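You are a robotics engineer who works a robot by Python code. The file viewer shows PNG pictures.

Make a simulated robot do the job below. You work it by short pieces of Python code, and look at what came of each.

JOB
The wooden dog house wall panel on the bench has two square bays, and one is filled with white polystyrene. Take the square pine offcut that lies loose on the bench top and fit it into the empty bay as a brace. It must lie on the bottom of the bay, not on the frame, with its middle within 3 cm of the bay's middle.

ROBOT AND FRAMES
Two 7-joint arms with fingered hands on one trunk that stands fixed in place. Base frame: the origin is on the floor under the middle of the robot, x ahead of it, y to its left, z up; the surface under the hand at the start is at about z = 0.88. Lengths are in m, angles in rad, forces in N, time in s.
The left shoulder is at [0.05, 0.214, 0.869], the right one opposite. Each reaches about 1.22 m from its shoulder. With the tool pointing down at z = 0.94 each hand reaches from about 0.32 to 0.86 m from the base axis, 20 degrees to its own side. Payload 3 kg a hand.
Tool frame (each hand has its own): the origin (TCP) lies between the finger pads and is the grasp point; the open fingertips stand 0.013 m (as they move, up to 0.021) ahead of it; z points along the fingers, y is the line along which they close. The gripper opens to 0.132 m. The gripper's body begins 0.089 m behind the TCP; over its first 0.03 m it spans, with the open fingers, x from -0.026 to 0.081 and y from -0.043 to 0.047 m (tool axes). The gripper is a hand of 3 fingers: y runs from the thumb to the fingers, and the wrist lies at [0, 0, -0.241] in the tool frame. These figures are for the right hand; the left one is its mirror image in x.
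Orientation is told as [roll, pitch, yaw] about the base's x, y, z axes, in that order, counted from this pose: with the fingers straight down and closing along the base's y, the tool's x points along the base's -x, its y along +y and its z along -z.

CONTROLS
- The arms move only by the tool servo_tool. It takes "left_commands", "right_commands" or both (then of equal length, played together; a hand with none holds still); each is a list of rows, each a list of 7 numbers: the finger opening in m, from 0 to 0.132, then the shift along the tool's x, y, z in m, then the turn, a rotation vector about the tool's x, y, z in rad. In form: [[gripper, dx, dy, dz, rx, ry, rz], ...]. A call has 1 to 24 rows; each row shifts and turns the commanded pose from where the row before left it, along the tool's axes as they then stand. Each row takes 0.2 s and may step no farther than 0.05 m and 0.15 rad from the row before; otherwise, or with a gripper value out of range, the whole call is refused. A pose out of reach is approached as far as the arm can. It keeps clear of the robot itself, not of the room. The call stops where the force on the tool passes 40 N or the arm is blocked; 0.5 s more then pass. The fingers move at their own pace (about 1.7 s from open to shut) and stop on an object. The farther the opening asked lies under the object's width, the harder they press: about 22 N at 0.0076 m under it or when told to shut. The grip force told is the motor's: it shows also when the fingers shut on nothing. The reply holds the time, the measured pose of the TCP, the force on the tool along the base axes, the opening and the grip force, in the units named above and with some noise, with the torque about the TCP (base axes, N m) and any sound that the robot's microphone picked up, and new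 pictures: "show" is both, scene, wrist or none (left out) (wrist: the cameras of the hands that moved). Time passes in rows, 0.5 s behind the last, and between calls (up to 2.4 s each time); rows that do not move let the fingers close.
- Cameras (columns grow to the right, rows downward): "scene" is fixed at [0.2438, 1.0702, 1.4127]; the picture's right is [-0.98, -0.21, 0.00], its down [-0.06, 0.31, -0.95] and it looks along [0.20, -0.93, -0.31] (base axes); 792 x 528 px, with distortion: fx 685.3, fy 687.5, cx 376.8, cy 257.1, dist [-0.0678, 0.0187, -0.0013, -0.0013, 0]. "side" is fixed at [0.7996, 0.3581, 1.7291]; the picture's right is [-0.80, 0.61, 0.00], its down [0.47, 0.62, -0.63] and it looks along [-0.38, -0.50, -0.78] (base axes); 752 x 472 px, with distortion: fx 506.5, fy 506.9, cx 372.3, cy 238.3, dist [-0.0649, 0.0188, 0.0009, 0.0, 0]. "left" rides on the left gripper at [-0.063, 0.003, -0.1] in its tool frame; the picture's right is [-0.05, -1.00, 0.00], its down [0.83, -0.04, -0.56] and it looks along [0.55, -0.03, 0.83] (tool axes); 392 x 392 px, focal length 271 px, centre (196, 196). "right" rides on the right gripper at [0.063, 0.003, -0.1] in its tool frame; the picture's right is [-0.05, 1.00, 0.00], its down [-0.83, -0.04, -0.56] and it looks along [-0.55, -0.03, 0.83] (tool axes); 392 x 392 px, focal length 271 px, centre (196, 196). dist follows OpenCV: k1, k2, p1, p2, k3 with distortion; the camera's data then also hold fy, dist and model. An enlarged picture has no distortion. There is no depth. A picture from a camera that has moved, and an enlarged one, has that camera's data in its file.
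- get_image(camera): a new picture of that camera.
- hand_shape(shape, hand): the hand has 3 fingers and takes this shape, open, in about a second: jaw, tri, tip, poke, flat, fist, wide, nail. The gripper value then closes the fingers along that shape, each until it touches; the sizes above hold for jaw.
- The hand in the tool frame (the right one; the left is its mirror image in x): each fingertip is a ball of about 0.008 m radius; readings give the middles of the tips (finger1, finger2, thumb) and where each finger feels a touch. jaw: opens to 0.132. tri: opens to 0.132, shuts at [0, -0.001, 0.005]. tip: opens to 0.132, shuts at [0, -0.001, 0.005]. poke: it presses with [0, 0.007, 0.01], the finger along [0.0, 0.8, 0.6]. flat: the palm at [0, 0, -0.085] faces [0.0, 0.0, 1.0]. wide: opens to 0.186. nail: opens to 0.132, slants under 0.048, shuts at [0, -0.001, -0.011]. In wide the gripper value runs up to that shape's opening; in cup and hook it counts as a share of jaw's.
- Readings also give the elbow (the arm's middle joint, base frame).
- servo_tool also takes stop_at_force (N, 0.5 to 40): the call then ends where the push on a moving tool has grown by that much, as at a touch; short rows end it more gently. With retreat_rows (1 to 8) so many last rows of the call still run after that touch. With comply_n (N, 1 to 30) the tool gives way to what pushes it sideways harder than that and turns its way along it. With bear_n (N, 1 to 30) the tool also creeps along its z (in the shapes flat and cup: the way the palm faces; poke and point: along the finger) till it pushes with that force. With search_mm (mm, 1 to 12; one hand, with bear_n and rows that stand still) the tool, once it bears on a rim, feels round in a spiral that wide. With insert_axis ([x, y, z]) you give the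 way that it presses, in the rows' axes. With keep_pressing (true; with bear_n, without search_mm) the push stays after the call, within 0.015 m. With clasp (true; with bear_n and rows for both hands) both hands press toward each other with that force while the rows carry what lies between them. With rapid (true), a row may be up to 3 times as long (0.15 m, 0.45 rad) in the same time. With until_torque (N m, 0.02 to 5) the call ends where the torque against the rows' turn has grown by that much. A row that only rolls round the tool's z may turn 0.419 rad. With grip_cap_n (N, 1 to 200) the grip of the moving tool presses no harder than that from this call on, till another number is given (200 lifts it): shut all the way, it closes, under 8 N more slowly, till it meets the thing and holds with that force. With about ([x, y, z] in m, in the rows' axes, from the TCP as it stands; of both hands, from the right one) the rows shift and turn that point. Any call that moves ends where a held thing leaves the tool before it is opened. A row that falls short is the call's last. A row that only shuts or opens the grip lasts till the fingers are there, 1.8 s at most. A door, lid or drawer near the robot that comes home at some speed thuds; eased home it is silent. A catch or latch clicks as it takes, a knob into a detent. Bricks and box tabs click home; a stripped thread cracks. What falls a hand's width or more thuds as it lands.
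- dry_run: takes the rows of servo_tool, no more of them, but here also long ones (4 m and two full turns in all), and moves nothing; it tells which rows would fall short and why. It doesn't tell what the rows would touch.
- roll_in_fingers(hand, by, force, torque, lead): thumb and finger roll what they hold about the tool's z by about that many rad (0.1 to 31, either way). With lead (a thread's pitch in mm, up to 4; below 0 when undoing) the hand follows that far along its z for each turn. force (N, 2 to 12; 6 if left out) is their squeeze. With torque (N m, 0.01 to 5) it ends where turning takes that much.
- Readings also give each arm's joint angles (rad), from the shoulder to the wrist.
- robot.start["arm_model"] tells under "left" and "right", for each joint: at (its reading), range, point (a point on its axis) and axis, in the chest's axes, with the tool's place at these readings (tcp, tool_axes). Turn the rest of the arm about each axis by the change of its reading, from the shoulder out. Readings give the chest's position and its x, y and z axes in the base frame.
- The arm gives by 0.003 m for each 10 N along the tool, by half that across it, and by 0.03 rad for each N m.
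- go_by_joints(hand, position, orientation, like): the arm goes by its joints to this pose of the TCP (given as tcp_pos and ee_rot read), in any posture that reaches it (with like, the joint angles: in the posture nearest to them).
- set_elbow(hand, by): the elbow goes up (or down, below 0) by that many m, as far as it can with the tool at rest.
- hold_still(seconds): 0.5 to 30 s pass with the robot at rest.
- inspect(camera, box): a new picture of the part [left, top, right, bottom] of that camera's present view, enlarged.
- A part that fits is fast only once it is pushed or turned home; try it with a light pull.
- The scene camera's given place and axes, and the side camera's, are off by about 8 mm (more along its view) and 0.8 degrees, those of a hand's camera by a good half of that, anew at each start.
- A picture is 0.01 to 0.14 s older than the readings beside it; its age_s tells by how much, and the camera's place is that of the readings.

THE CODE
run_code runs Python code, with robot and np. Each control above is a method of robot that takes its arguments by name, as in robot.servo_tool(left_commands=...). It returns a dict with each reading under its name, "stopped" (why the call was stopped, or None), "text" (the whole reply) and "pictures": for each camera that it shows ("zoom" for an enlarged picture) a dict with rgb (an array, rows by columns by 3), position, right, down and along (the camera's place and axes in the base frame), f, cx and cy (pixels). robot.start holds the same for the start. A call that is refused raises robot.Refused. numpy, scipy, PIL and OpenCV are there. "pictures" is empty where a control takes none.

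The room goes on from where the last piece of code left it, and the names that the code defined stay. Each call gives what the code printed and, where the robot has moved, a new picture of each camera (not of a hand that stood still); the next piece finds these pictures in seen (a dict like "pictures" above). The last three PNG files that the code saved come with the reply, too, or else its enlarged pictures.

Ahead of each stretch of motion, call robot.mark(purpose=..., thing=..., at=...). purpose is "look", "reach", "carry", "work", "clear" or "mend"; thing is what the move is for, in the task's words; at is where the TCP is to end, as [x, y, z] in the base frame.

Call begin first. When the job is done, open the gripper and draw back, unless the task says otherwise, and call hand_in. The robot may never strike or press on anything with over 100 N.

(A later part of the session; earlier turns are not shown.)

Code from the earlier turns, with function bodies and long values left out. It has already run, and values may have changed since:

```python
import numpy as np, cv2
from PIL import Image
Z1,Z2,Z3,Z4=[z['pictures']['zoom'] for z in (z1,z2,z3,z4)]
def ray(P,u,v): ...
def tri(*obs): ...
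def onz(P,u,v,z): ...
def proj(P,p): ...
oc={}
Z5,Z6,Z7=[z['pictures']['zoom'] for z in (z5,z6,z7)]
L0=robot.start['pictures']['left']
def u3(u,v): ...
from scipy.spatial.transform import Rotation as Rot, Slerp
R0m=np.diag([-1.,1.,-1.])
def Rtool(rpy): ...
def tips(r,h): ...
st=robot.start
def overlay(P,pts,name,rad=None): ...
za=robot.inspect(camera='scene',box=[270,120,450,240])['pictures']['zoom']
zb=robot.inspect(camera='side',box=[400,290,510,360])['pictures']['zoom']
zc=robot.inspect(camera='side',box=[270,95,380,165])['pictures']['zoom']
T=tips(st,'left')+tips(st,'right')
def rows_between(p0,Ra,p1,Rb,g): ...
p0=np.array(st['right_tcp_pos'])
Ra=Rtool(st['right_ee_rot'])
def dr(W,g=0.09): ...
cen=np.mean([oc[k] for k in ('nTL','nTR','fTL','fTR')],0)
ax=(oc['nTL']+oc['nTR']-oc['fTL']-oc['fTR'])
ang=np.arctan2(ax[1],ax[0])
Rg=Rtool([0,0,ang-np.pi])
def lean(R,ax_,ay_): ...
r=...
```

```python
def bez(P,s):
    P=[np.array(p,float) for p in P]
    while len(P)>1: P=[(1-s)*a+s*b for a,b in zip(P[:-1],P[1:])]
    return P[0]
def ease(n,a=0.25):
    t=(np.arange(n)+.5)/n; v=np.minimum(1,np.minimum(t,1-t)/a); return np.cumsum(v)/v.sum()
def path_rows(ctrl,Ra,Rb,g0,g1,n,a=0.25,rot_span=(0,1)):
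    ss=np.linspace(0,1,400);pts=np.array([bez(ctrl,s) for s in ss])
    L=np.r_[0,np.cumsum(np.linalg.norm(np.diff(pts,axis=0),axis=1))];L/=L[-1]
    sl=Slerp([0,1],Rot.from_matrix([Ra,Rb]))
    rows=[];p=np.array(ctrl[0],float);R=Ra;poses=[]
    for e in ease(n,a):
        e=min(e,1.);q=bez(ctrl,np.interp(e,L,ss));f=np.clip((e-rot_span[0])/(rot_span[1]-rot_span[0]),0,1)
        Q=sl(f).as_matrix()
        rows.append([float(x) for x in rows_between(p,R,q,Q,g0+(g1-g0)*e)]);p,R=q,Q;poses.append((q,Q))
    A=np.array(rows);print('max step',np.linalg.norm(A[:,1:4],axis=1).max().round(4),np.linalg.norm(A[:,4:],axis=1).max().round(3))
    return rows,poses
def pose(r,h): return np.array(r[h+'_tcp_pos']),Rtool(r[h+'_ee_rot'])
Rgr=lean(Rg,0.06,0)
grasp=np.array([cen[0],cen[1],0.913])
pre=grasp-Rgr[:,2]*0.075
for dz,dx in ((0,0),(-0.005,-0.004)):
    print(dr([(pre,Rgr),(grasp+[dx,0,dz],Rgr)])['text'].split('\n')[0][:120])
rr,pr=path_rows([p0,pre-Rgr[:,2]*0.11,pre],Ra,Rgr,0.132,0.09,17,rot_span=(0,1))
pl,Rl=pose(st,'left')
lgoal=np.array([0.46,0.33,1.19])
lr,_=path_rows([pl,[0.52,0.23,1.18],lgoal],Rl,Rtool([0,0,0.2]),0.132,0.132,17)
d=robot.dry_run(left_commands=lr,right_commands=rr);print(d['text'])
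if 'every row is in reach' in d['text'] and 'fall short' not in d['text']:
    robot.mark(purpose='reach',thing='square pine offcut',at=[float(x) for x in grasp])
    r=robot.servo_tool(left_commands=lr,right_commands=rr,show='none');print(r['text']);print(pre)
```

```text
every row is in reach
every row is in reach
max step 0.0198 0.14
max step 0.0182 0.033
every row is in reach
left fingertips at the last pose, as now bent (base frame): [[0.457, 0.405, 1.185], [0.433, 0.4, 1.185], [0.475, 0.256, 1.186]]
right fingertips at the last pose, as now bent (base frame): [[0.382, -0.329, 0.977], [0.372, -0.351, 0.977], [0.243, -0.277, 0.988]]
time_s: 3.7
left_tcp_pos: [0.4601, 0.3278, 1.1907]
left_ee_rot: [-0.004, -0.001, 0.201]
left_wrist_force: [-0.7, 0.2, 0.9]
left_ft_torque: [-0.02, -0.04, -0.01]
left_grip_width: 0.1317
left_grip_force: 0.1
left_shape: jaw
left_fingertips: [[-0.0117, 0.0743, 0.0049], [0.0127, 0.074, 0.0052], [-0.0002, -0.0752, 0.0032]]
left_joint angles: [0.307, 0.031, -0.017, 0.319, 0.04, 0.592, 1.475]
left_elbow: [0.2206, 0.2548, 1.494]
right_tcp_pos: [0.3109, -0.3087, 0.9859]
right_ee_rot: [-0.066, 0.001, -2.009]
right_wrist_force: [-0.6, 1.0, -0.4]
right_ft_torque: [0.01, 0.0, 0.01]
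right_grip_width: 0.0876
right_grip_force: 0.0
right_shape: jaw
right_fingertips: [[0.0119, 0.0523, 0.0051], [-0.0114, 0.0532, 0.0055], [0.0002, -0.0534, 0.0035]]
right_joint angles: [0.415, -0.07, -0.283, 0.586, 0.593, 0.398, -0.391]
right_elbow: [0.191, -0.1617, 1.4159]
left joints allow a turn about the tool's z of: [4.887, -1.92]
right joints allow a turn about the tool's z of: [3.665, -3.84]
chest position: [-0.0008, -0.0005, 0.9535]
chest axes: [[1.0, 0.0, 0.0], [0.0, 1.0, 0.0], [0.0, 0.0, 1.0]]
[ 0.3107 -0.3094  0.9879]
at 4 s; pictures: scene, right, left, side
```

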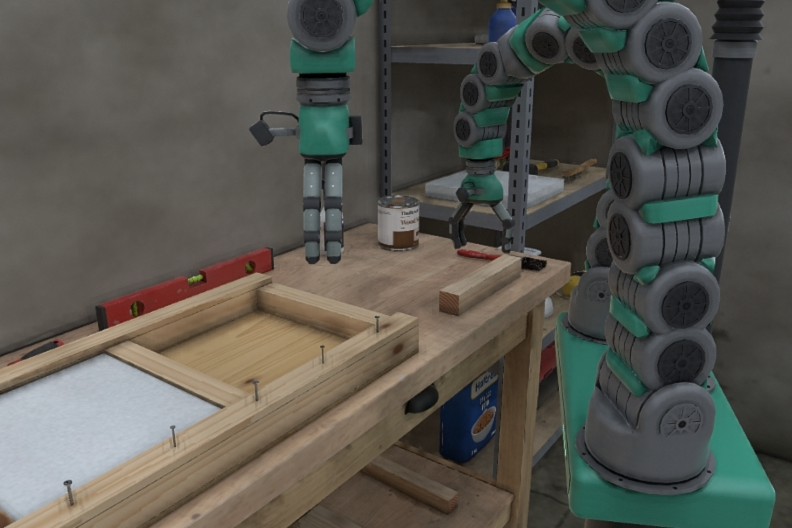

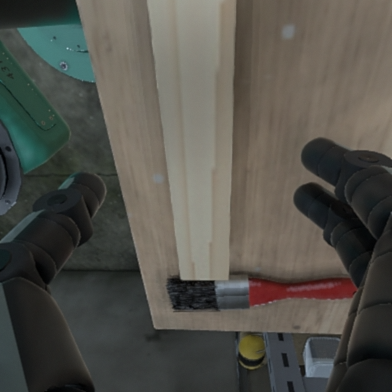

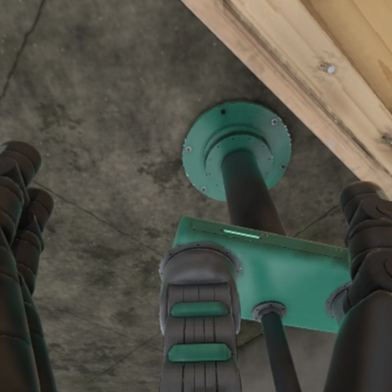

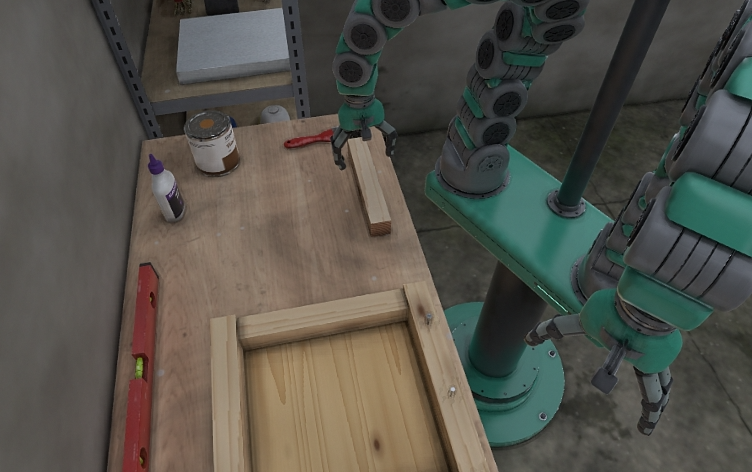

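```python
R1=seen['right'];print({a:b for a,b in R1.items() if a!='rgb'})
im=cv2.resize(R1['rgb'],None,fx=3,fy=3,interpolation=cv2.INTER_CUBIC)
def to3(uv): return (int(round((uv[0]+.5)*3-.5)),int(round((uv[1]+.5)*3-.5)))
for a,b in (('nTL','fTL'),('nTR','fTR'),('fTL','fTR')):
    for s in np.linspace(0.15 if a[0]=='n' else 0,1,20):
        cv2.circle(im,to3(proj(R1,oc[a]*(1-s)+oc[b]*s)),2,(255,0,0),-1)
Image.fromarray(im).save('r1.png')
for z in (0.924,0.929):
    P=[onz(R1,*uv,z) for uv in ((181,279.5),(227.5,279.5),(147,0),(236,0))]
    print(z,P,np.linalg.norm(P[0]-P[1]))
print(tri((Z1,304.5,108),(Z2,467,127),(R1,227.5,279.5)),tri((Z1,359.5,100.5),(Z2,559,147),(R1,181,279.5)))
```

```text
{'position': array([ 0.347 , -0.255 ,  1.0878]), 'right': array([ 0.879 , -0.472 , -0.0679]), 'down': array([-0.3593, -0.7491,  0.5566]), 'along': array([-0.3135, -0.4648, -0.828 ]), 'f': 271.3, 'cx': 196.0, 'cy': 196.0, 'age_s': 0.115}
0.924 [array([ 0.2284, -0.4229,  0.924 ]), array([ 0.2676, -0.4399,  0.924 ]), array([ 0.3184, -0.2333,  0.924 ]), array([ 0.357 , -0.2541,  0.924 ])] 0.04273619466546725
0.929 [array([ 0.232 , -0.4178,  0.929 ]), array([ 0.2701, -0.4343,  0.929 ]), array([ 0.3193, -0.2339,  0.929 ]), array([ 0.3567, -0.2541,  0.929 ])] 0.04143167101878019
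(array([ 0.269 , -0.4368,  0.9315]), [np.float64(0.0023331176961176553), np.float64(0.0017604313736680937), np.float64(0.0036780556871835084)]) (array([ 0.2295, -0.4205,  0.9303]), [np.float64(0.0016560633197311532), np.float64(0.0017908151548940191), np.float64(0.0033169826917738543)])
at 4 s; pictures: r1.png
```

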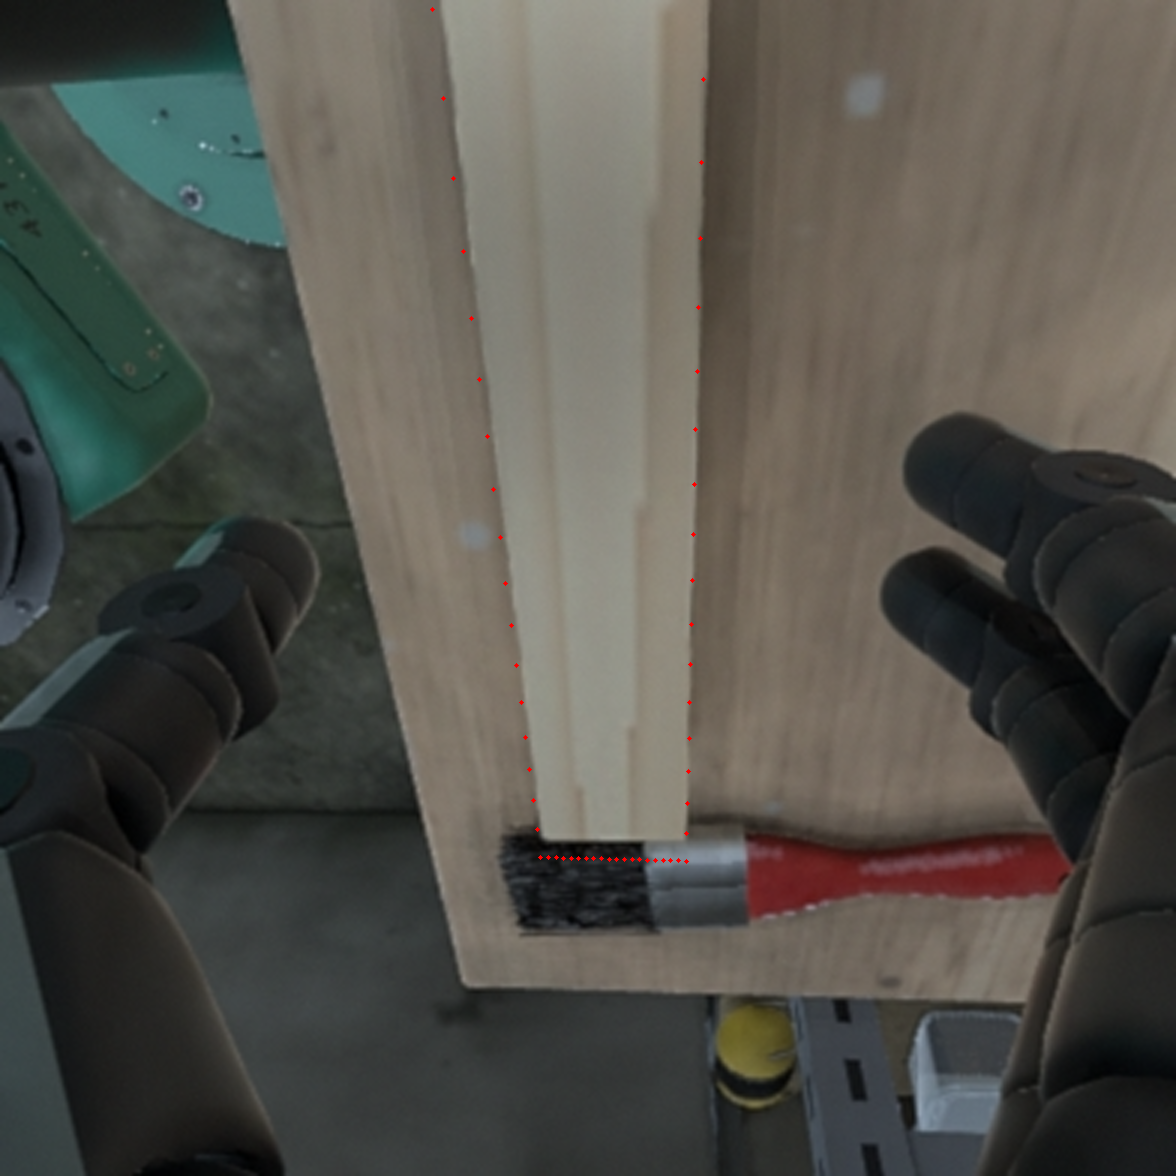

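```python
grasp=np.array([cen[0]+0.0003,cen[1],0.909])
cp,cR=pr[-1]
rr,pr=path_rows([cp,grasp],cR,Rgr,0.09,0.07,6,a=0.35)
d=robot.dry_run(right_commands=rr);print(d['text'])
if 'fall short' not in d['text']:
    robot.mark(purpose='reach',thing='square pine offcut',at=[float(x) for x in grasp])
    r=robot.servo_tool(right_commands=rr+[[0.0,0,0,0,0,0,0]],show='none');print(r['text'],r['stopped'])
```

```text
max step 0.0202 0.0
every row is in reach
right fingertips at the last pose, as now bent (base frame): [[0.359, -0.318, 0.9], [0.349, -0.34, 0.9], [0.258, -0.283, 0.908]]
time_s: 7.4
left_tcp_pos: [0.4603, 0.3276, 1.1905]
left_ee_rot: [-0.004, -0.001, 0.199]
left_wrist_force: [-0.5, 0.6, -0.5]
left_ft_torque: [0.0, 0.03, -0.01]
left_grip_width: 0.1317
left_grip_force: 0.2
left_shape: jaw
left_fingertips: [[-0.0117, 0.0743, 0.0049], [0.0127, 0.074, 0.0052], [-0.0002, -0.0752, 0.0032]]
left_joint angles: [0.307, 0.031, -0.017, 0.318, 0.04, 0.592, 1.475]
left_elbow: [0.2199, 0.2579, 1.4933]
right_tcp_pos: [0.307, -0.3074, 0.9097]
right_ee_rot: [-0.064, 0.001, -2.01]
right_wrist_force: [-0.7, -0.9, 0.1]
right_ft_torque: [-0.03, 0.0, 0.01]
right_grip_width: 0.0396
right_grip_force: 22.1
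right_shape: jaw
right_fingertips: [[0.012, 0.0284, 0.005], [-0.0112, 0.0277, 0.0047], [0.0001, -0.0288, 0.004]]
right_touch: [[0.0116, 0.0216, 0.0048], [-0.0124, 0.0221, 0.0039], [0.0002, -0.0233, 0.0046]]
right_joint angles: [0.354, -0.03, -0.01, 0.641, 0.038, 0.243, 0.054]
right_elbow: [0.1986, -0.2649, 1.4061]
right joints allow a turn about the tool's z of: [0.0, 0.0]
chest position: [-0.0008, -0.0005, 0.9535]
chest axes: [[1.0, 0.0, 0.0], [0.0, 1.0, 0.0], [0.0, 0.0, 1.0]] None
at 7 s; pictures: scene, right, side
```

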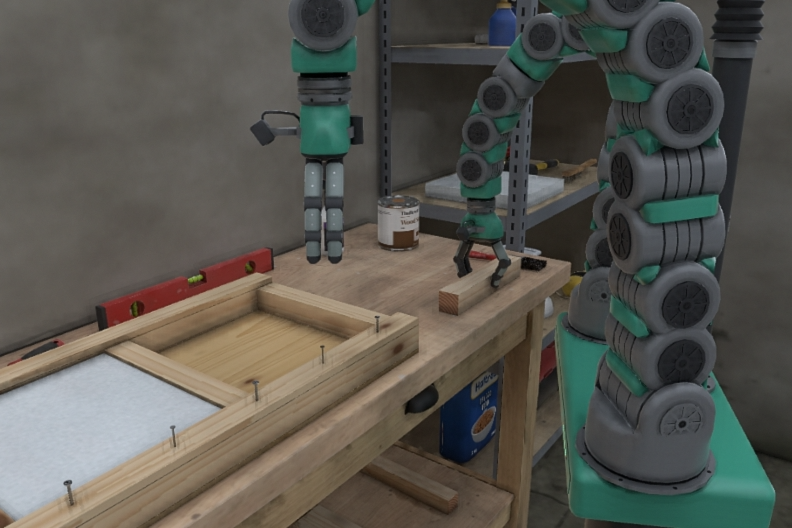

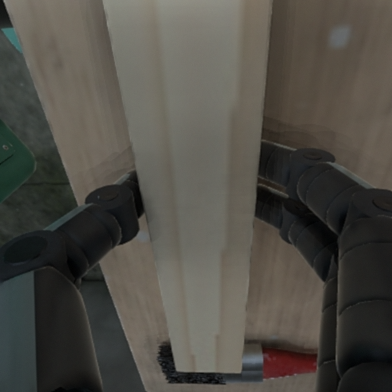

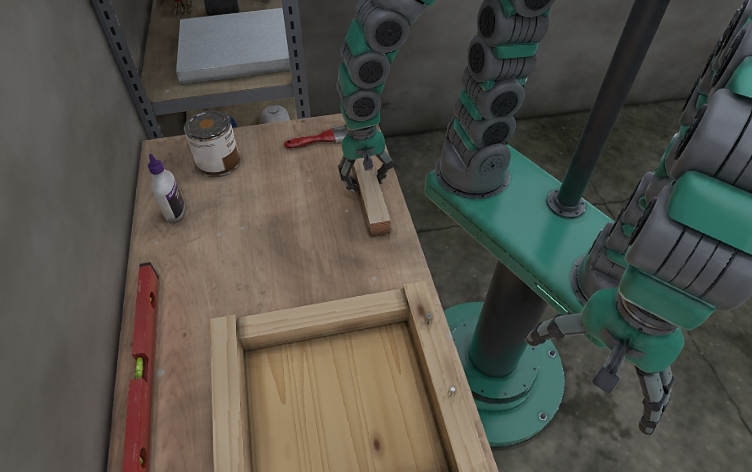

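```python
R2=seen['right'];r_grasp=r
cp,cR=pr[-1]
bay=np.array([0.655,0.087])
hover=np.array([*bay,0.99])
ctrl=[cp,cp+[0.004,-0.002,0.12],cp+[0.06,0.05,0.17],hover+[-0.05,-0.05,0.07],hover+[0,0,0.06],hover]
rr,pr2=path_rows(ctrl,cR,cR,0,0,22,a=0.3)
U=np.array([np.cos(ang),np.sin(ang),0]);V=np.array([np.sin(ang),-np.cos(ang),0])
for q,_ in pr2: print(q, 'lead u',round(q@U+0.137,3),'bottom',round(q[2]-0.029,3))
d=robot.dry_run(right_commands=rr);print(d['text'])
if 'fall short' not in d['text']:
    robot.mark(purpose='carry',thing='square pine offcut',at=[0.655,0.087,0.915])
    r=robot.servo_tool(right_commands=rr,show='none');print(r['text'],r['stopped']);pr=pr2
```

```text
max step 0.0405 0.0
[ 0.307  -0.3076  0.9121] lead u -0.01 bottom 0.883
[ 0.3076 -0.3075  0.9212] lead u -0.01 bottom 0.892
[ 0.3092 -0.3065  0.9364] lead u -0.008 bottom 0.907
[ 0.3136 -0.303   0.9571] lead u -0.003 bottom 0.928
[ 0.3234 -0.2935  0.981 ] lead u 0.009 bottom 0.952
[ 0.3404 -0.2756  1.0037] lead u 0.033 bottom 0.975
[ 0.3642 -0.2495  1.022 ] lead u 0.067 bottom 0.993
[ 0.3897 -0.2207  1.0343] lead u 0.104 bottom 1.005
[ 0.4157 -0.1908  1.0425] lead u 0.142 bottom 1.014
[ 0.4419 -0.1605  1.048 ] lead u 0.18 bottom 1.019
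[ 0.4682 -0.1299  1.0514] lead u 0.219 bottom 1.022
[ 0.4944 -0.0992  1.0531] lead u 0.258 bottom 1.024
[ 0.5207 -0.0684  1.0533] lead u 0.297 bottom 1.024
[ 0.5469 -0.0377  1.052 ] lead u 0.336 bottom 1.023
[ 0.5731 -0.007   1.0491] lead u 0.375 bottom 1.02
[0.5988 0.023  1.0441] lead u 0.413 bottom 1.015
[0.6203 0.048  1.0371] lead u 0.445 bottom 1.008
[0.6374 0.0675 1.0277] lead u 0.47 bottom 0.999
[0.6489 0.0805 1.0154] lead u 0.487 bottom 0.986
[0.654  0.0859 1.0021] lead u 0.494 bottom 0.973
[0.6549 0.0869 0.9931] lead u 0.495 bottom 0.964
[0.655 0.087 0.99 ] lead u 0.495 bottom 0.961
every row is in reach
right fingertips at the last pose, as now bent (base frame): [[0.685, 0.087, 0.983], [0.675, 0.066, 0.983], [0.628, 0.101, 0.988]]
time_s: 12.1
left_tcp_pos: [0.4603, 0.3276, 1.1905]
left_ee_rot: [-0.004, -0.001, 0.199]
left_wrist_force: [0.1, 0.4, 0.0]
left_ft_torque: [-0.01, -0.02, 0.02]
left_grip_width: 0.1317
left_grip_force: 0.0
left_shape: jaw
left_fingertips: [[-0.0117, 0.0743, 0.0049], [0.0127, 0.074, 0.0052], [-0.0002, -0.0752, 0.0032]]
left_joint angles: [0.307, 0.031, -0.017, 0.318, 0.04, 0.592, 1.475]
left_elbow: [0.2199, 0.2579, 1.4933]
right_tcp_pos: [0.6559, 0.0871, 0.9898]
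right_ee_rot: [-0.062, -0.003, -2.011]
right_wrist_force: [-0.1, 0.2, -2.5]
right_ft_torque: [-0.02, -0.02, -0.03]
right_grip_width: 0.0392
right_grip_force: 22.7
right_shape: jaw
right_fingertips: [[0.012, 0.0284, 0.005], [-0.0112, 0.0277, 0.0047], [0.0, -0.028, 0.0043]]
right_touch: [[0.0112, 0.0223, 0.0051], [-0.0126, 0.0223, 0.0048], [0.0004, -0.0231, 0.0044]]
right_joint angles: [-0.051, 0.288, -0.244, 0.131, 0.363, 0.578, 0.922]
right_elbow: [0.4534, -0.0368, 1.3116]
right joints allow a turn about the tool's z of: [2.094, -4.189]
chest position: [-0.0008, -0.0005, 0.9535]
chest axes: [[1.0, 0.0, 0.0], [0.0, 1.0, 0.0], [0.0, 0.0, 1.0]] None
at 12 s; pictures: scene, right, side
```

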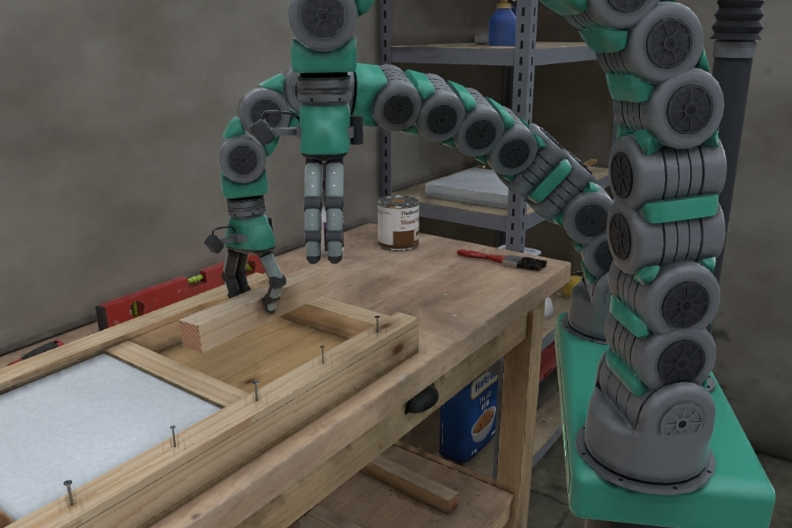

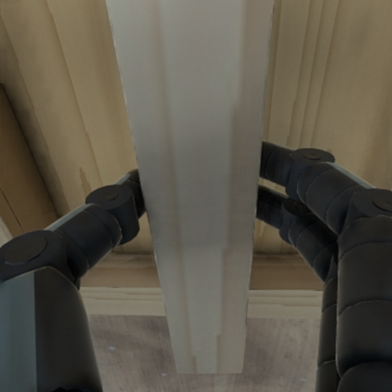

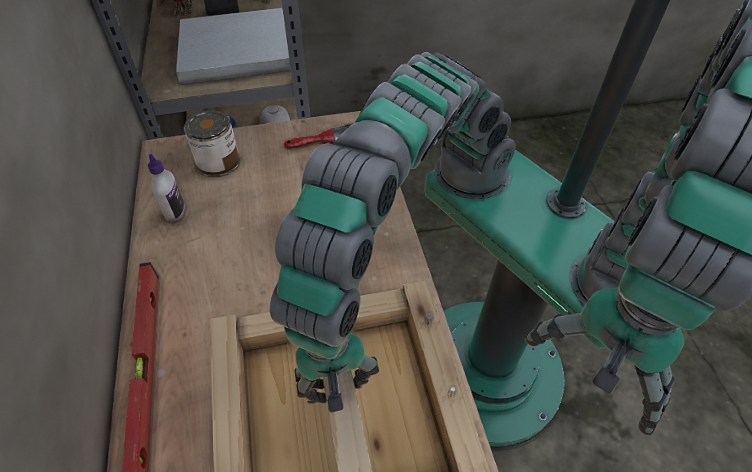

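```python
R3=seen['right'];r_hover=r
Z8=robot.inspect(camera='right',box=[50,180,340,392])['pictures']['zoom']
Z9=robot.inspect(camera='scene',box=[140,265,350,405])['pictures']['zoom']
for Z in (Z8,Z9): print({a:b for a,b in Z.items() if a!='rgb'})
a=np.hstack([R2['rgb'],R3['rgb']]);Image.fromarray(cv2.resize(a,None,fx=2,fy=2,interpolation=cv2.INTER_CUBIC)).save('cmp.png')
Image.fromarray(cv2.resize(Z8['rgb'],None,fx=2,fy=2,interpolation=cv2.INTER_CUBIC)).save('z8.png')
Image.fromarray(Z9['rgb']).save('z9.png')
```

```text
{'position': array([0.6919, 0.1417, 1.0881]), 'right': array([ 0.8795, -0.4715, -0.0644]), 'down': array([-0.3596, -0.7472,  0.5589]), 'along': array([-0.3117, -0.4684, -0.8268]), 'f': 366.7, 'cx': 197.4, 'cy': 127.1, 'age_s': 0.108}
{'position': array([0.2438, 1.0702, 1.4127]), 'right': array([-0.9782, -0.2074,  0.    ]), 'down': array([-0.0648,  0.3056, -0.95  ]), 'along': array([ 0.1971, -0.9293, -0.3124]), 'f': 2539.7, 'cx': 888.7, 'cy': -29.2, 'age_s': 0.119}
at 12 s; pictures: cmp.png, z8.png, z9.png
```

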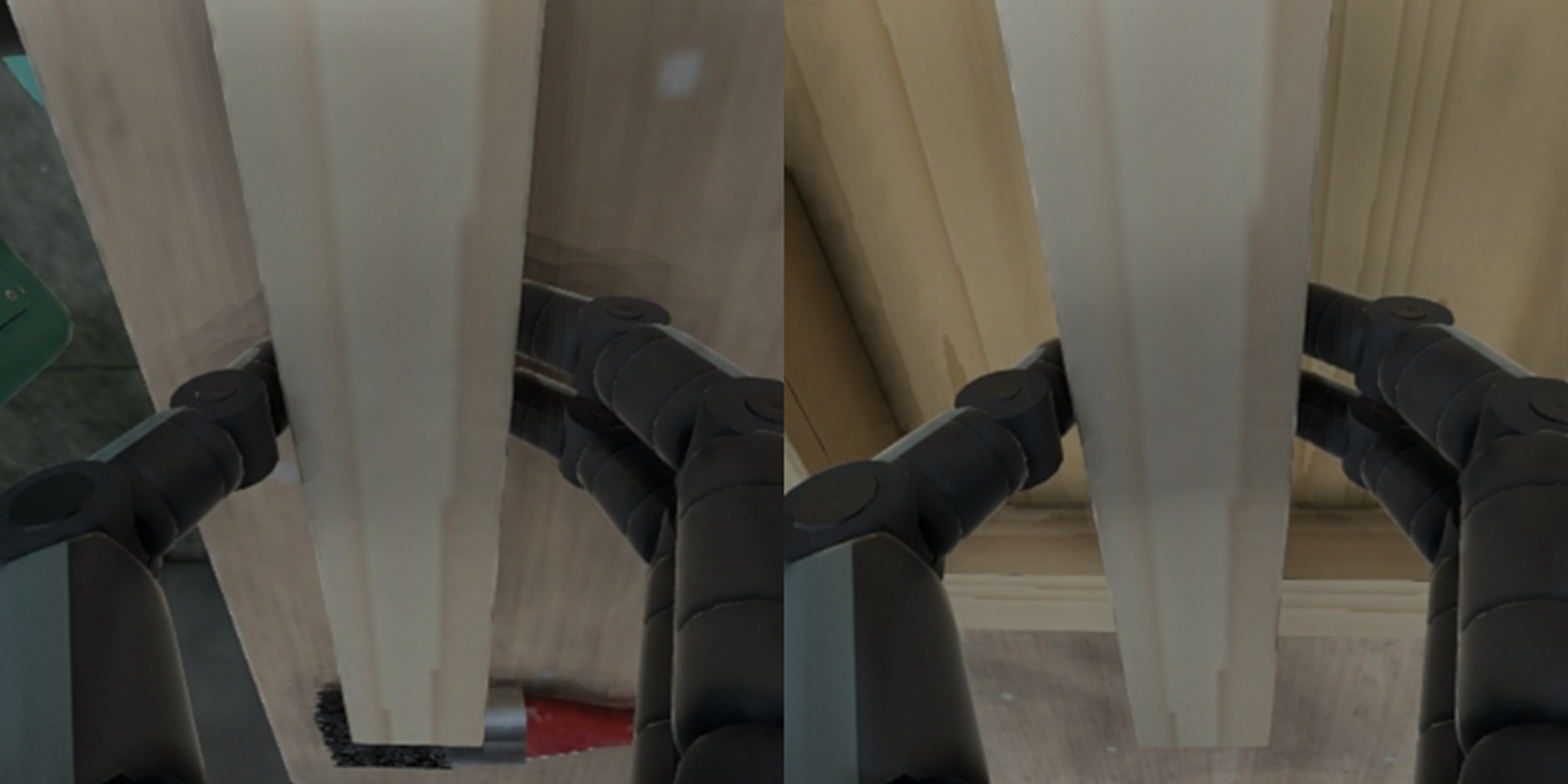

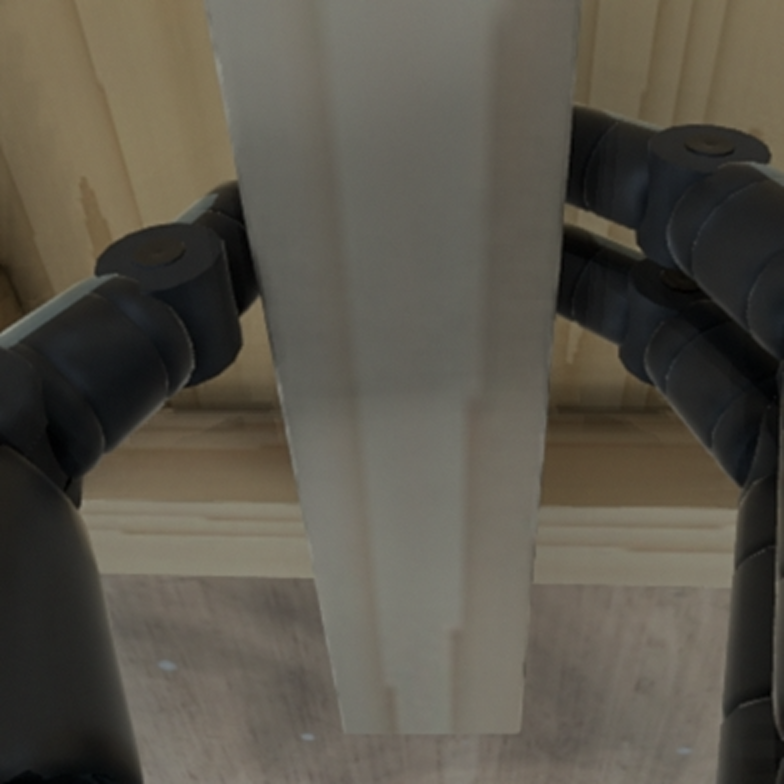

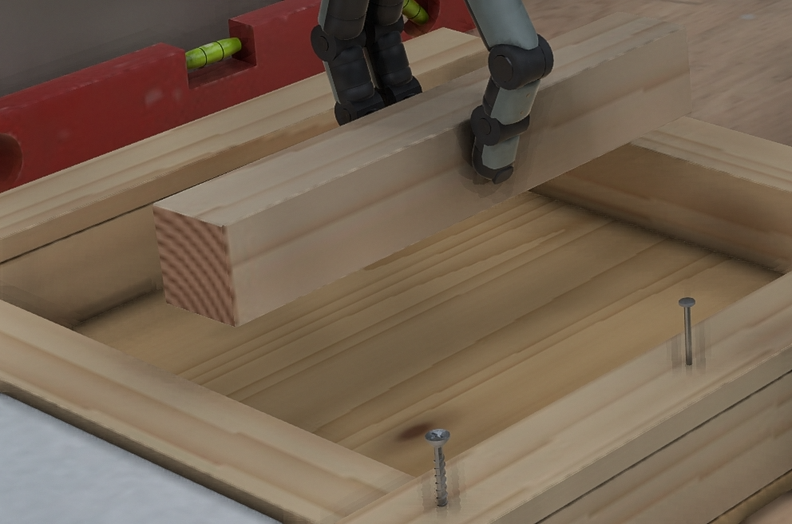

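```python
from scipy.optimize import least_squares
def u2(u,v): return ((u+.5)/2-.5,(v+.5)/2-.5)
# camera error: rotation and shift in the camera's own axes
def cproj(P,e,p):
    B=np.array([P['right'],P['down'],P['along']]);q=B@(p-P['position'])
    q=Rot.from_rotvec(e[:3]).apply(q-e[3:])
    Q=dict(P);Q.update(position=np.zeros(3),right=np.array([1.,0,0]),down=np.array([0,1.,0]),along=np.array([0,0,1.]))
    return proj(Q,q)
names=['bx','by','byaw','Lu','Lv','zb','zf','hx','hr','wf','ox','oy','oyaw','L','w','px','py','pz','prx','pry','prz']
x0=np.r_[[0.655,0.087,ang,0.30,0.305,0.88,0.886,0.044,0.058,0.044,cen[0],cen[1],ang,0.273,0.043,0.656,0.087,0.983,0,0,0],np.zeros(24)]
def model(x):
    m=dict(zip(names,x));E=dict(zip('SDLR',x[len(names):].reshape(4,6)))
    def B(u,v,z):
        a=m['byaw'];return np.array([m['bx']+u*np.cos(a)+v*np.sin(a),m['by']+u*np.sin(a)-v*np.cos(a),z])
    def O(su,sv,sz):
        a=m['oyaw'];u=su*m['L']/2;v=sv*m['w']/2
        return np.array([m['ox']+u*np.cos(a)+v*np.sin(a),m['oy']+u*np.sin(a)-v*np.cos(a),m['zb']+m['w']/2*(1+sz)])
    def H(su,sv,sz):
        R=Rot.from_euler('z',ang)*Rot.from_rotvec([m['prx'],m['pry'],m['prz']])
        return np.array([m['px'],m['py'],m['pz']])+R.apply([su*m['L']/2,-sv*m['w']/2,sz*m['w']/2])
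    return m,E,B,O,H
def res(x,verbose=False):
    m,E,B,O,H=model(x);out=[]
    def pt(c,P,uv,p,s=1.):
        e=(cproj(P,E[c],p)-uv)/s;out.extend(e)
        if verbose and np.abs(e).max()>2: print('pt',c,uv,e)
    def ln(c,P,uvs,p,q,s=1.):
        a,b=cproj(P,E[c],p),cproj(P,E[c],q);n=np.array([b[1]-a[1],a[0]-b[0]]);n/=np.linalg.norm(n)
        for uv in uvs:
            e=n@(np.array(uv)-a)/s;out.append(e)
            if verbose and abs(e)>2: print('ln',c,uv,e)
    for k,s in dict(nTL=(1,1,1),nTR=(1,-1,1),nBL=(1,1,-1),fTL=(-1,1,1),fTR=(-1,-1,1)).items():
        a,b={'nTL':((377.5,374),(129,316.5)),'nTR':((441,364),(232,339.5)),'nBL':((379,413),(127,423)),'fTL':((304.5,108),(467,127)),'fTR':((359.5,100.5),(559,147))}[k]
        pt('D',Z1,a,O(*s),1.2);pt('S',Z2,b,O(*s),1.5)
    pt('S',Z2,(230,448),O(1,-1,-1),1.5);pt('S',Z2,(556,241),O(-1,-1,-1),1.5)
    pt('R',R1,u3(543,838),O(-1,-1,1));pt('R',R1,u3(686,839),O(-1,1,1))
    ln('R',R1,[u3(440,0)],O(-1,-1,1),O(0.3,-1,1));ln('R',R1,[u3(709,0)],O(-1,1,1),O(0.3,1,1))
    pt('R',R2,u2(352,743),O(-1,-1,1),1.5);pt('R',R2,u2(484,746),O(-1,1,1),1.5)
    ln('R',R2,[u2(205,0)],O(-1,-1,1),O(0.3,-1,1),2);ln('R',R2,[u2(545,0)],O(-1,1,1),O(0.3,1,1),2)
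    for uv,s in (((153,205),(1,1,1)),((224,226),(1,-1,1)),((166,303),(1,1,-1)),((236,326),(1,-1,-1)),((692,112),(-1,-1,-1))): pt('S',Z9,uv,H(*s),1.5)
    pt('R',Z8,u2(343,733),H(-1,-1,1));pt('R',Z8,u2(521,733),H(-1,1,1))
    ln('R',R3,[u2(996-784,0)],H(-1,-1,1),H(0.3,-1,1));ln('R',R3,[u2(1333-784,0)],H(-1,1,1),H(0.3,1,1))
    hu,hv,wf=m['Lu']/2,m['Lv']/2,m['wf'];zf=m['zf'];zx=zf+m['hx'];zr=zf+m['hr']
    def xl(u,z): return B(u,-hv,z),B(u,hv,z)
    ln('R',Z8,[u2(85,500),u2(740,509)],*xl(-hu,zx));ln('R',Z8,[u2(103,573),u2(730,587)],*xl(-hu-wf,zx));ln('R',Z8,[u2(170,407),u2(660,411)],*xl(-hu,zf),2)
    ln('S',Z9,[(0,301),(415,476)],*xl(hu,zx),1.5);ln('S',Z9,[(632,143),(792,194)],*xl(-hu,zx),1.5)
    pt('S',Z6,(175,110),B(hu,hv,zx),2);pt('S',Z6,(68,153),B(hu+wf,hv,zx),2);ln('S',Z6,[(697,337)],*xl(hu,zx),2)
    pt('S',Z4,(383,134),B(-hu,hv,zx),1.5);pt('S',Z4,(383,178),B(-hu,hv,zf),2.5)
    pt('D',Z3,(127,166),B(-hu,hv,zx),2);pt('D',Z3,(139,192),B(-hu,hv,zf),2);pt('D',Z3,(506,95),B(-hu,-hv,zx),2);pt('D',Z3,(505,124),B(-hu,-hv,zf),2)
    ln('D',Z3,[(126,118),(495,53)],*xl(-hu-wf,zx),1.5)
    for a,b,v in (((63,122),(384,96),hv+wf),((120,112),(415,108),hv),((496,43),(697,185),-hv),((547,35),(743,198),-hv-wf)):
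        pt('D',Z3,a,B(-hu-wf,v,zr),1.5);pt('S',Z4,b,B(-hu-wf,v,zr),1.5)
    pt('L',L0,u3(920,409),B(-hu-wf,-hv,zr));pt('L',L0,u3(884,501),B(-hu-wf,-hv-wf,zr))
    pt('L',L0,u3(800,337),B(-hu,-hv,zf),1.5);pt('L',L0,u3(146,148),B(hu,-hv,zf),1.5)
    pt('L',L0,u3(826,372),B(-hu,-hv,zx),1.5);pt('L',L0,u3(84,160),B(hu,-hv,zx),1.5)
    pt('R',Z7,(156,264),B(-hu-wf,hv+wf,zr),2);pt('R',Z7,(178,203),B(-hu-wf,hv,zr),3)
    for t,uv in zip(T,[(117,419),(182,428),(356,323),(590,187),(541,183),(686,131)]): pt('S',za,uv,t,5)
    for t,uv in zip(T[3:5],[(414,322),(324,348)]): pt('D',zc,uv,t,6)
    for t,uv in zip(T[:2],[(303,325),(413,278)]): pt('D',zb,uv,t,12)
    for c,sr,sp in (('S',.008,.006),('D',.008,.006),('L',.005,.003),('R',.005,.003)):
        out.extend(E[c][:3]/sr);out.extend(E[c][3:]/sp)
    out.append((m['zb']-0.88)/0.005)
    return np.array(out)
sol=least_squares(res,x0,loss='soft_l1',x_scale=0.01);res(sol.x,True)
m,E,B,O,H=model(sol.x);sd=np.sqrt(np.diag(np.linalg.inv(sol.jac.T@sol.jac)))
for n,s in zip(names,sd): print(n,round(m[n],4),'+-',round(s,4))
print(E)
dd=np.array([m['px']-m['bx'],m['py']-m['by'],0]);print('offset u,v',dd@U,dd@V,'gap each end',(m['Lu']-m['L'])/2)
```

```text
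pt L (306.3333333333333, 136.0) [ 2.8829 -0.1149]
pt R (156, 264) [-1.8149 -2.2057]
bx 0.6594 +- 0.0011
by 0.0871 +- 0.0015
byaw 1.1337 +- 0.0031
Lu 0.2941 +- 0.0014
Lv 0.3096 +- 0.0015
zb 0.882 +- 0.0014
zf 0.8895 +- 0.0019
hx 0.0439 +- 0.0014
hr 0.0572 +- 0.0016
wf 0.0438 +- 0.0006
ox 0.3064 +- 0.0012
oy -0.3082 +- 0.0018
oyaw 1.135 +- 0.0029
L 0.2796 +- 0.0009
w 0.0439 +- 0.0003
px 0.6557 +- 0.0009
py 0.0877 +- 0.0019
pz 0.983 +- 0.0011
prx 0.0371 +- 0.0101
pry 0.0084 +- 0.0032
prz 0.0069 +- 0.0039
{'S': array([ 0.0018, -0.    , -0.0084, -0.001 , -0.0013, -0.0047]), 'D': array([ 0.0019,  0.0011,  0.0036,  0.0017,  0.0013, -0.0104]), 'L': array([-0.002 , -0.0001,  0.0021, -0.0001, -0.0021, -0.0004]), 'R': array([-0.0018, -0.0108, -0.0012, -0.0031,  0.0044, -0.0007])}
offset u,v -0.0010414558859360248 -0.0036398959335605585 gap each end 0.0072674629566475135
at 12 s; pictures: none, as the robot has not moved
```

```python
cp,cR=pr[-1]
Rnow=Rot.from_euler('z',ang)*Rot.from_rotvec([m['prx'],m['pry'],m['prz']])
dR=(Rot.from_euler('z',m['byaw'])*Rnow.inv()).as_matrix()
Rpl=dR@cR
tcp_now=np.array(r_hover['right_tcp_pos']);c_now=np.array([m['px'],m['py'],m['pz']])
c_goal=np.array([m['bx'],m['by'],m['zf']+m['w']/2])
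place=cp+(c_goal-dR@(c_now-tcp_now)-tcp_now);print(place)
zs=[cp[2]-0.006,cp[2]-0.012,cp[2]-0.018]
W=[(cp,cR)];sl=Slerp([0,1],Rot.from_matrix([cR,Rpl]))
for i,z in enumerate(zs):
    f=(i+1)/3;W.append((np.array([*(cp[:2]*(1-f)+place[:2]*f),z]),sl(f).as_matrix()))
for z in list(np.linspace(zs[-1],place[2]+0.005,6)[1:])+list(place[2]+0.005-0.0025*np.arange(1,7)):
    W.append((np.array([*place[:2],z]),Rpl))
rr=[[float(x) for x in rows_between(*W[i],*W[i+1],0.0)] for i in range(len(W)-1)]
d=robot.dry_run(right_commands=rr);print(d['text'])
if 'fall short' not in d['text']:
    robot.mark(purpose='carry',thing='square pine offcut',at=[float(x) for x in place])
    r=robot.servo_tool(right_commands=rr,stop_at_force=4,show='none');print(r['text'],r['stopped'])
```

```text
[0.6585 0.0864 0.9185]
every row is in reach
right fingertips at the last pose, as now bent (base frame): [[0.689, 0.087, 0.903], [0.678, 0.065, 0.903], [0.633, 0.1, 0.905]]
time_s: 16.2
left_tcp_pos: [0.4603, 0.3276, 1.1905]
left_ee_rot: [-0.004, -0.001, 0.199]
left_wrist_force: [-0.5, -0.4, -0.7]
left_ft_torque: [-0.05, 0.03, -0.01]
left_grip_width: 0.1317
left_grip_force: 0.0
left_shape: jaw
left_fingertips: [[-0.0117, 0.0743, 0.0049], [0.0127, 0.074, 0.0052], [-0.0002, -0.0752, 0.0032]]
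left_joint angles: [0.307, 0.031, -0.017, 0.318, 0.04, 0.592, 1.475]
left_elbow: [0.2199, 0.2579, 1.4933]
right_tcp_pos: [0.6585, 0.0877, 0.917]
right_ee_rot: [-0.028, 0.007, -2.01]
right_wrist_force: [-0.8, 0.0, -1.9]
right_ft_torque: [0.02, -0.01, -0.01]
right_grip_width: 0.0392
right_grip_force: 22.4
right_shape: jaw
right_fingertips: [[0.012, 0.0267, 0.0046], [-0.0119, 0.027, 0.0055], [0.0, -0.0285, 0.0039]]
right_touch: [[0.0123, 0.0223, 0.0048], [-0.0121, 0.0215, 0.0049], [-0.0002, -0.0235, 0.0038]]
right_joint angles: [-0.063, 0.283, -0.271, 0.194, 0.377, 0.487, 0.881]
right_elbow: [0.4498, -0.0224, 1.2855]
right joints allow a turn about the tool's z of: [2.094, -4.189]
chest position: [-0.0008, -0.0005, 0.9535]
chest axes: [[1.0, 0.0, 0.0], [0.0, 1.0, 0.0], [0.0, 0.0, 1.0]]
stopped in row 13 (right hand): the force on the tool changed by as much as was asked; the commanded pose now lies on the row's line, as far along as the tool got stopped in row 13 (right hand): the force on the tool changed by as much as was asked; the commanded pose now lies on the row's line, as far along as the tool got
at 16 s; pictures: scene, right, side
```

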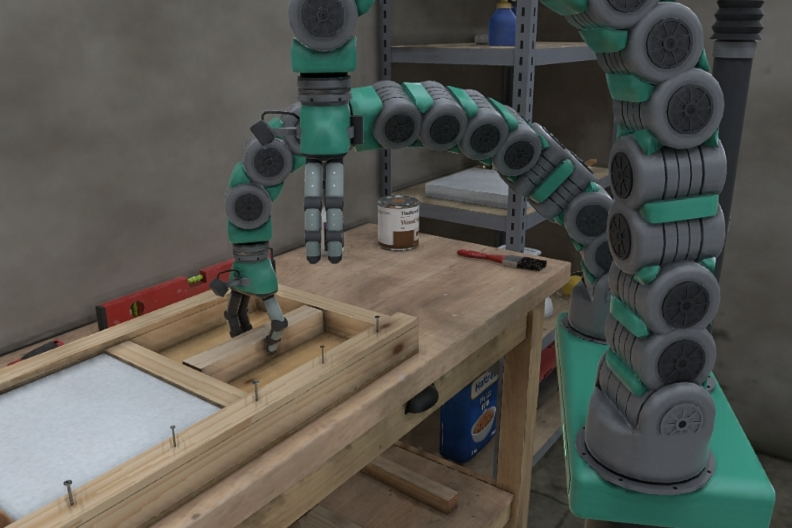

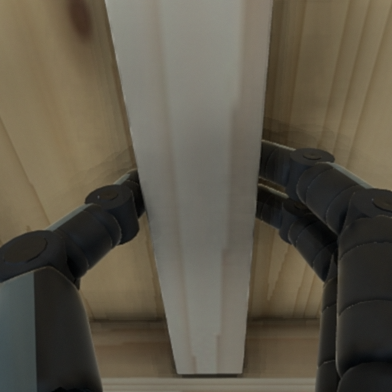

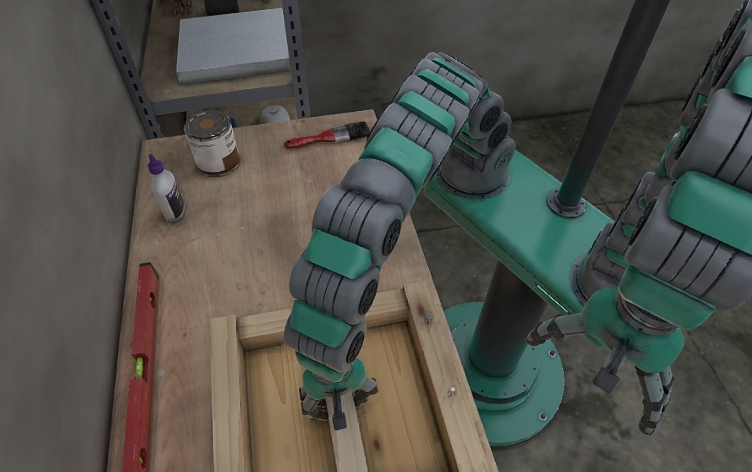

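```python
r_touch=r
Z10=robot.inspect(camera='scene',box=[140,265,350,405])['pictures']['zoom']
```

```text
at 16 s; pictures: 084_zoom.png
```

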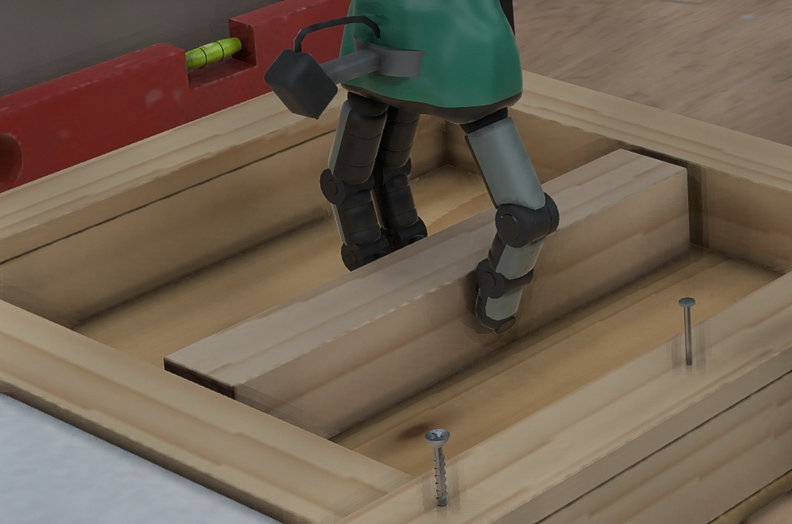

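```python
cp,cR=pose(r_touch,'right')
end=np.array([0.56,-0.07,1.13])
rr,pr=path_rows([cp,cp+[0,0,0.13],cp+[-0.01,-0.02,0.19],end],cR,cR,0.08,0.132,11,a=0.3)
rr=[[0.08,0,0,0,0,0,0]]+rr
d=robot.dry_run(right_commands=rr);print(d['text'])
if 'fall short' not in d['text']:
    robot.mark(purpose='clear',thing='square pine offcut',at=[float(x) for x in end])
    r=robot.servo_tool(right_commands=rr,show='none');print(r['text'],r['stopped'])
Z11=robot.inspect(camera='scene',box=[140,265,350,405])['pictures']['zoom']
Z12=robot.inspect(camera='side',box=[195,265,505,472])['pictures']['zoom']
```

```text
max step 0.042 0.0
every row is in reach
right fingertips at the last pose, as now bent (base frame): [[0.587, -0.07, 1.124], [0.577, -0.092, 1.123], [0.532, -0.057, 1.126]]
time_s: 20.0
left_tcp_pos: [0.4603, 0.3276, 1.1905]
left_ee_rot: [-0.004, -0.001, 0.199]
left_wrist_force: [-0.1, -0.1, 0.0]
left_ft_torque: [0.02, 0.0, 0.0]
left_grip_width: 0.1317
left_grip_force: 0.1
left_shape: jaw
left_fingertips: [[-0.0117, 0.0743, 0.0049], [0.0127, 0.074, 0.0052], [-0.0002, -0.0752, 0.0032]]
left_joint angles: [0.307, 0.031, -0.017, 0.318, 0.04, 0.592, 1.475]
left_elbow: [0.2199, 0.2579, 1.4933]
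right_tcp_pos: [0.5573, -0.0713, 1.1282]
right_ee_rot: [-0.029, 0.014, -2.012]
right_wrist_force: [-0.2, -0.2, -0.6]
right_ft_torque: [-0.03, 0.0, -0.01]
right_grip_width: 0.1321
right_grip_force: 0.1
right_shape: jaw
right_fingertips: [[0.012, 0.0741, 0.0043], [-0.012, 0.0738, 0.0051], [-0.0004, -0.075, 0.0043]]
right_joint angles: [-0.01, 0.113, -0.154, 0.267, 0.318, 0.576, 0.604]
right_elbow: [0.3183, -0.1181, 1.4449]
right joints allow a turn about the tool's z of: [2.443, -3.84]
chest position: [-0.0008, -0.0005, 0.9535]
chest axes: [[1.0, 0.0, 0.0], [0.0, 1.0, 0.0], [0.0, 0.0, 1.0]] None
at 20 s; pictures: scene, right, side, 087_zoom.png, 088_zoom.png
```

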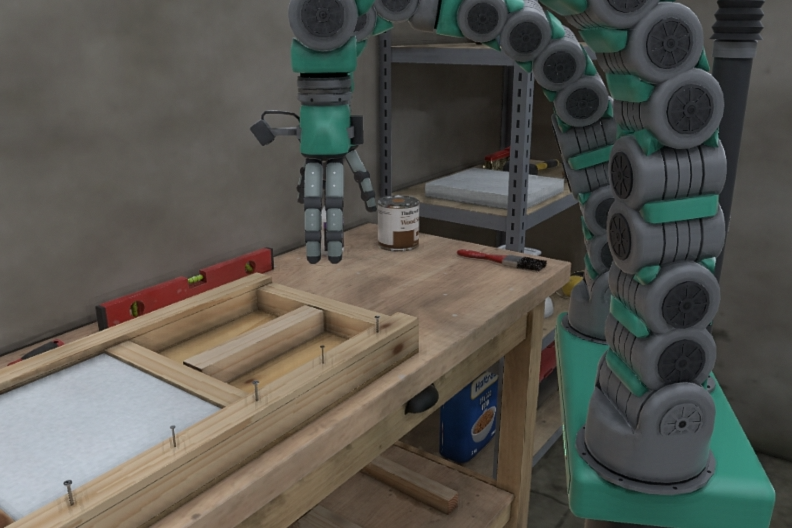

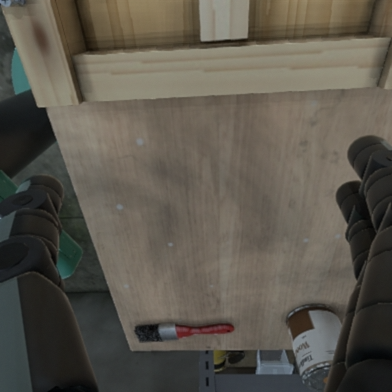

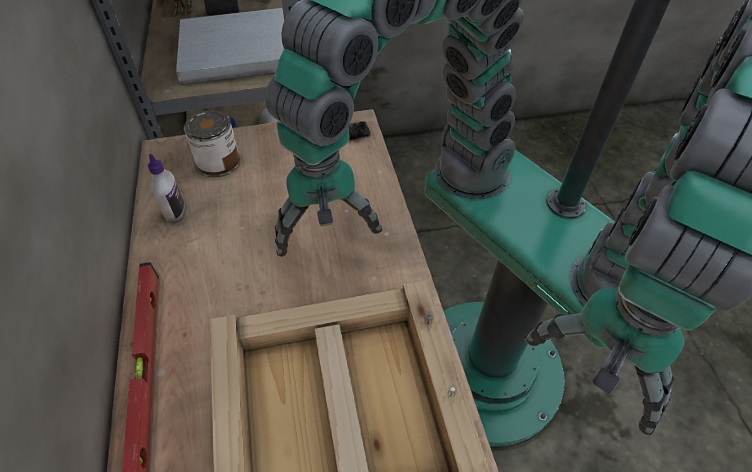

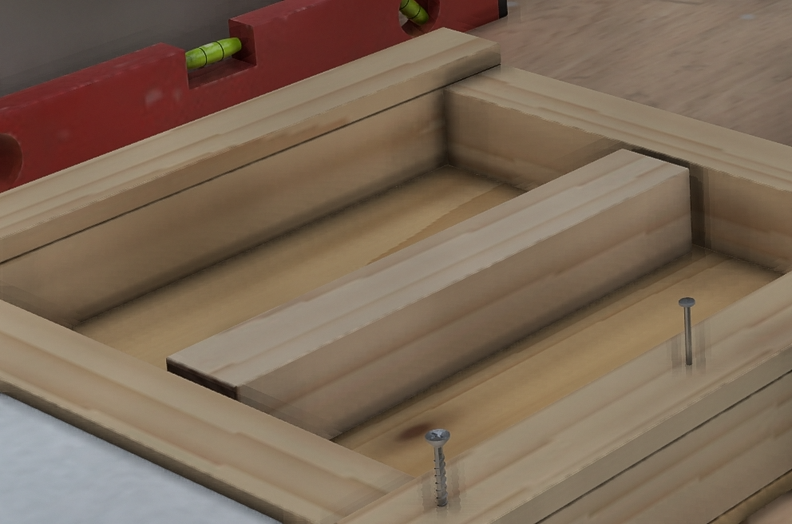

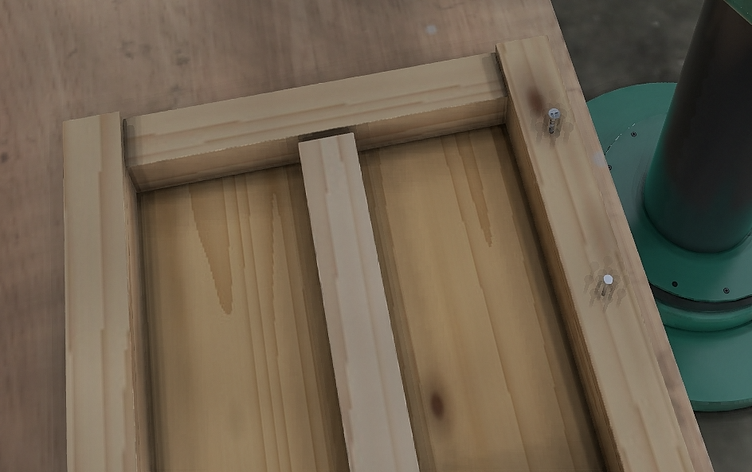

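```python
def fin(y):
    def C(su,sv):
        R=Rot.from_euler('z',y[3])*Rot.from_rotvec([0,y[4],0]);return y[:3]+R.apply([su*m['L']/2,-sv*m['w']/2,m['w']/2])
    o=[]
    for uv,s in (((166,357),(1,1)),((237,386),(1,-1)),((623,149),(-1,1)),((689,168),(-1,-1))): o.extend(cproj(Z11,E['S'],C(*s))-uv)
    for uv,s in (((298.5,142),(-1,1)),((353,132.5),(-1,-1))): o.extend(cproj(Z12,E['D'],C(*s))-uv)
    return np.array(o)
s=least_squares(fin,[0.659,0.087,0.911,ang,0]);print(s.x,np.round(s.fun,1))
print('middle off by',np.hypot(s.x[0]-m['bx'],s.x[1]-m['by']),'underside over bottom',s.x[2]-m['w']/2-m['zf'])
```

```text
[0.657  0.0883 0.9124 1.136  0.0007] [ 1.  -0.  -0.8  0.   0.1 -0.7  0.7  0.2 -0.2  1.2 -0.4  0.5]
middle off by 0.0026760729958141835 underside over bottom 0.0009584194608819319
at 20 s; pictures: none, as the robot has not moved
```

Request:
hand_in()

```text
Handed in.
```

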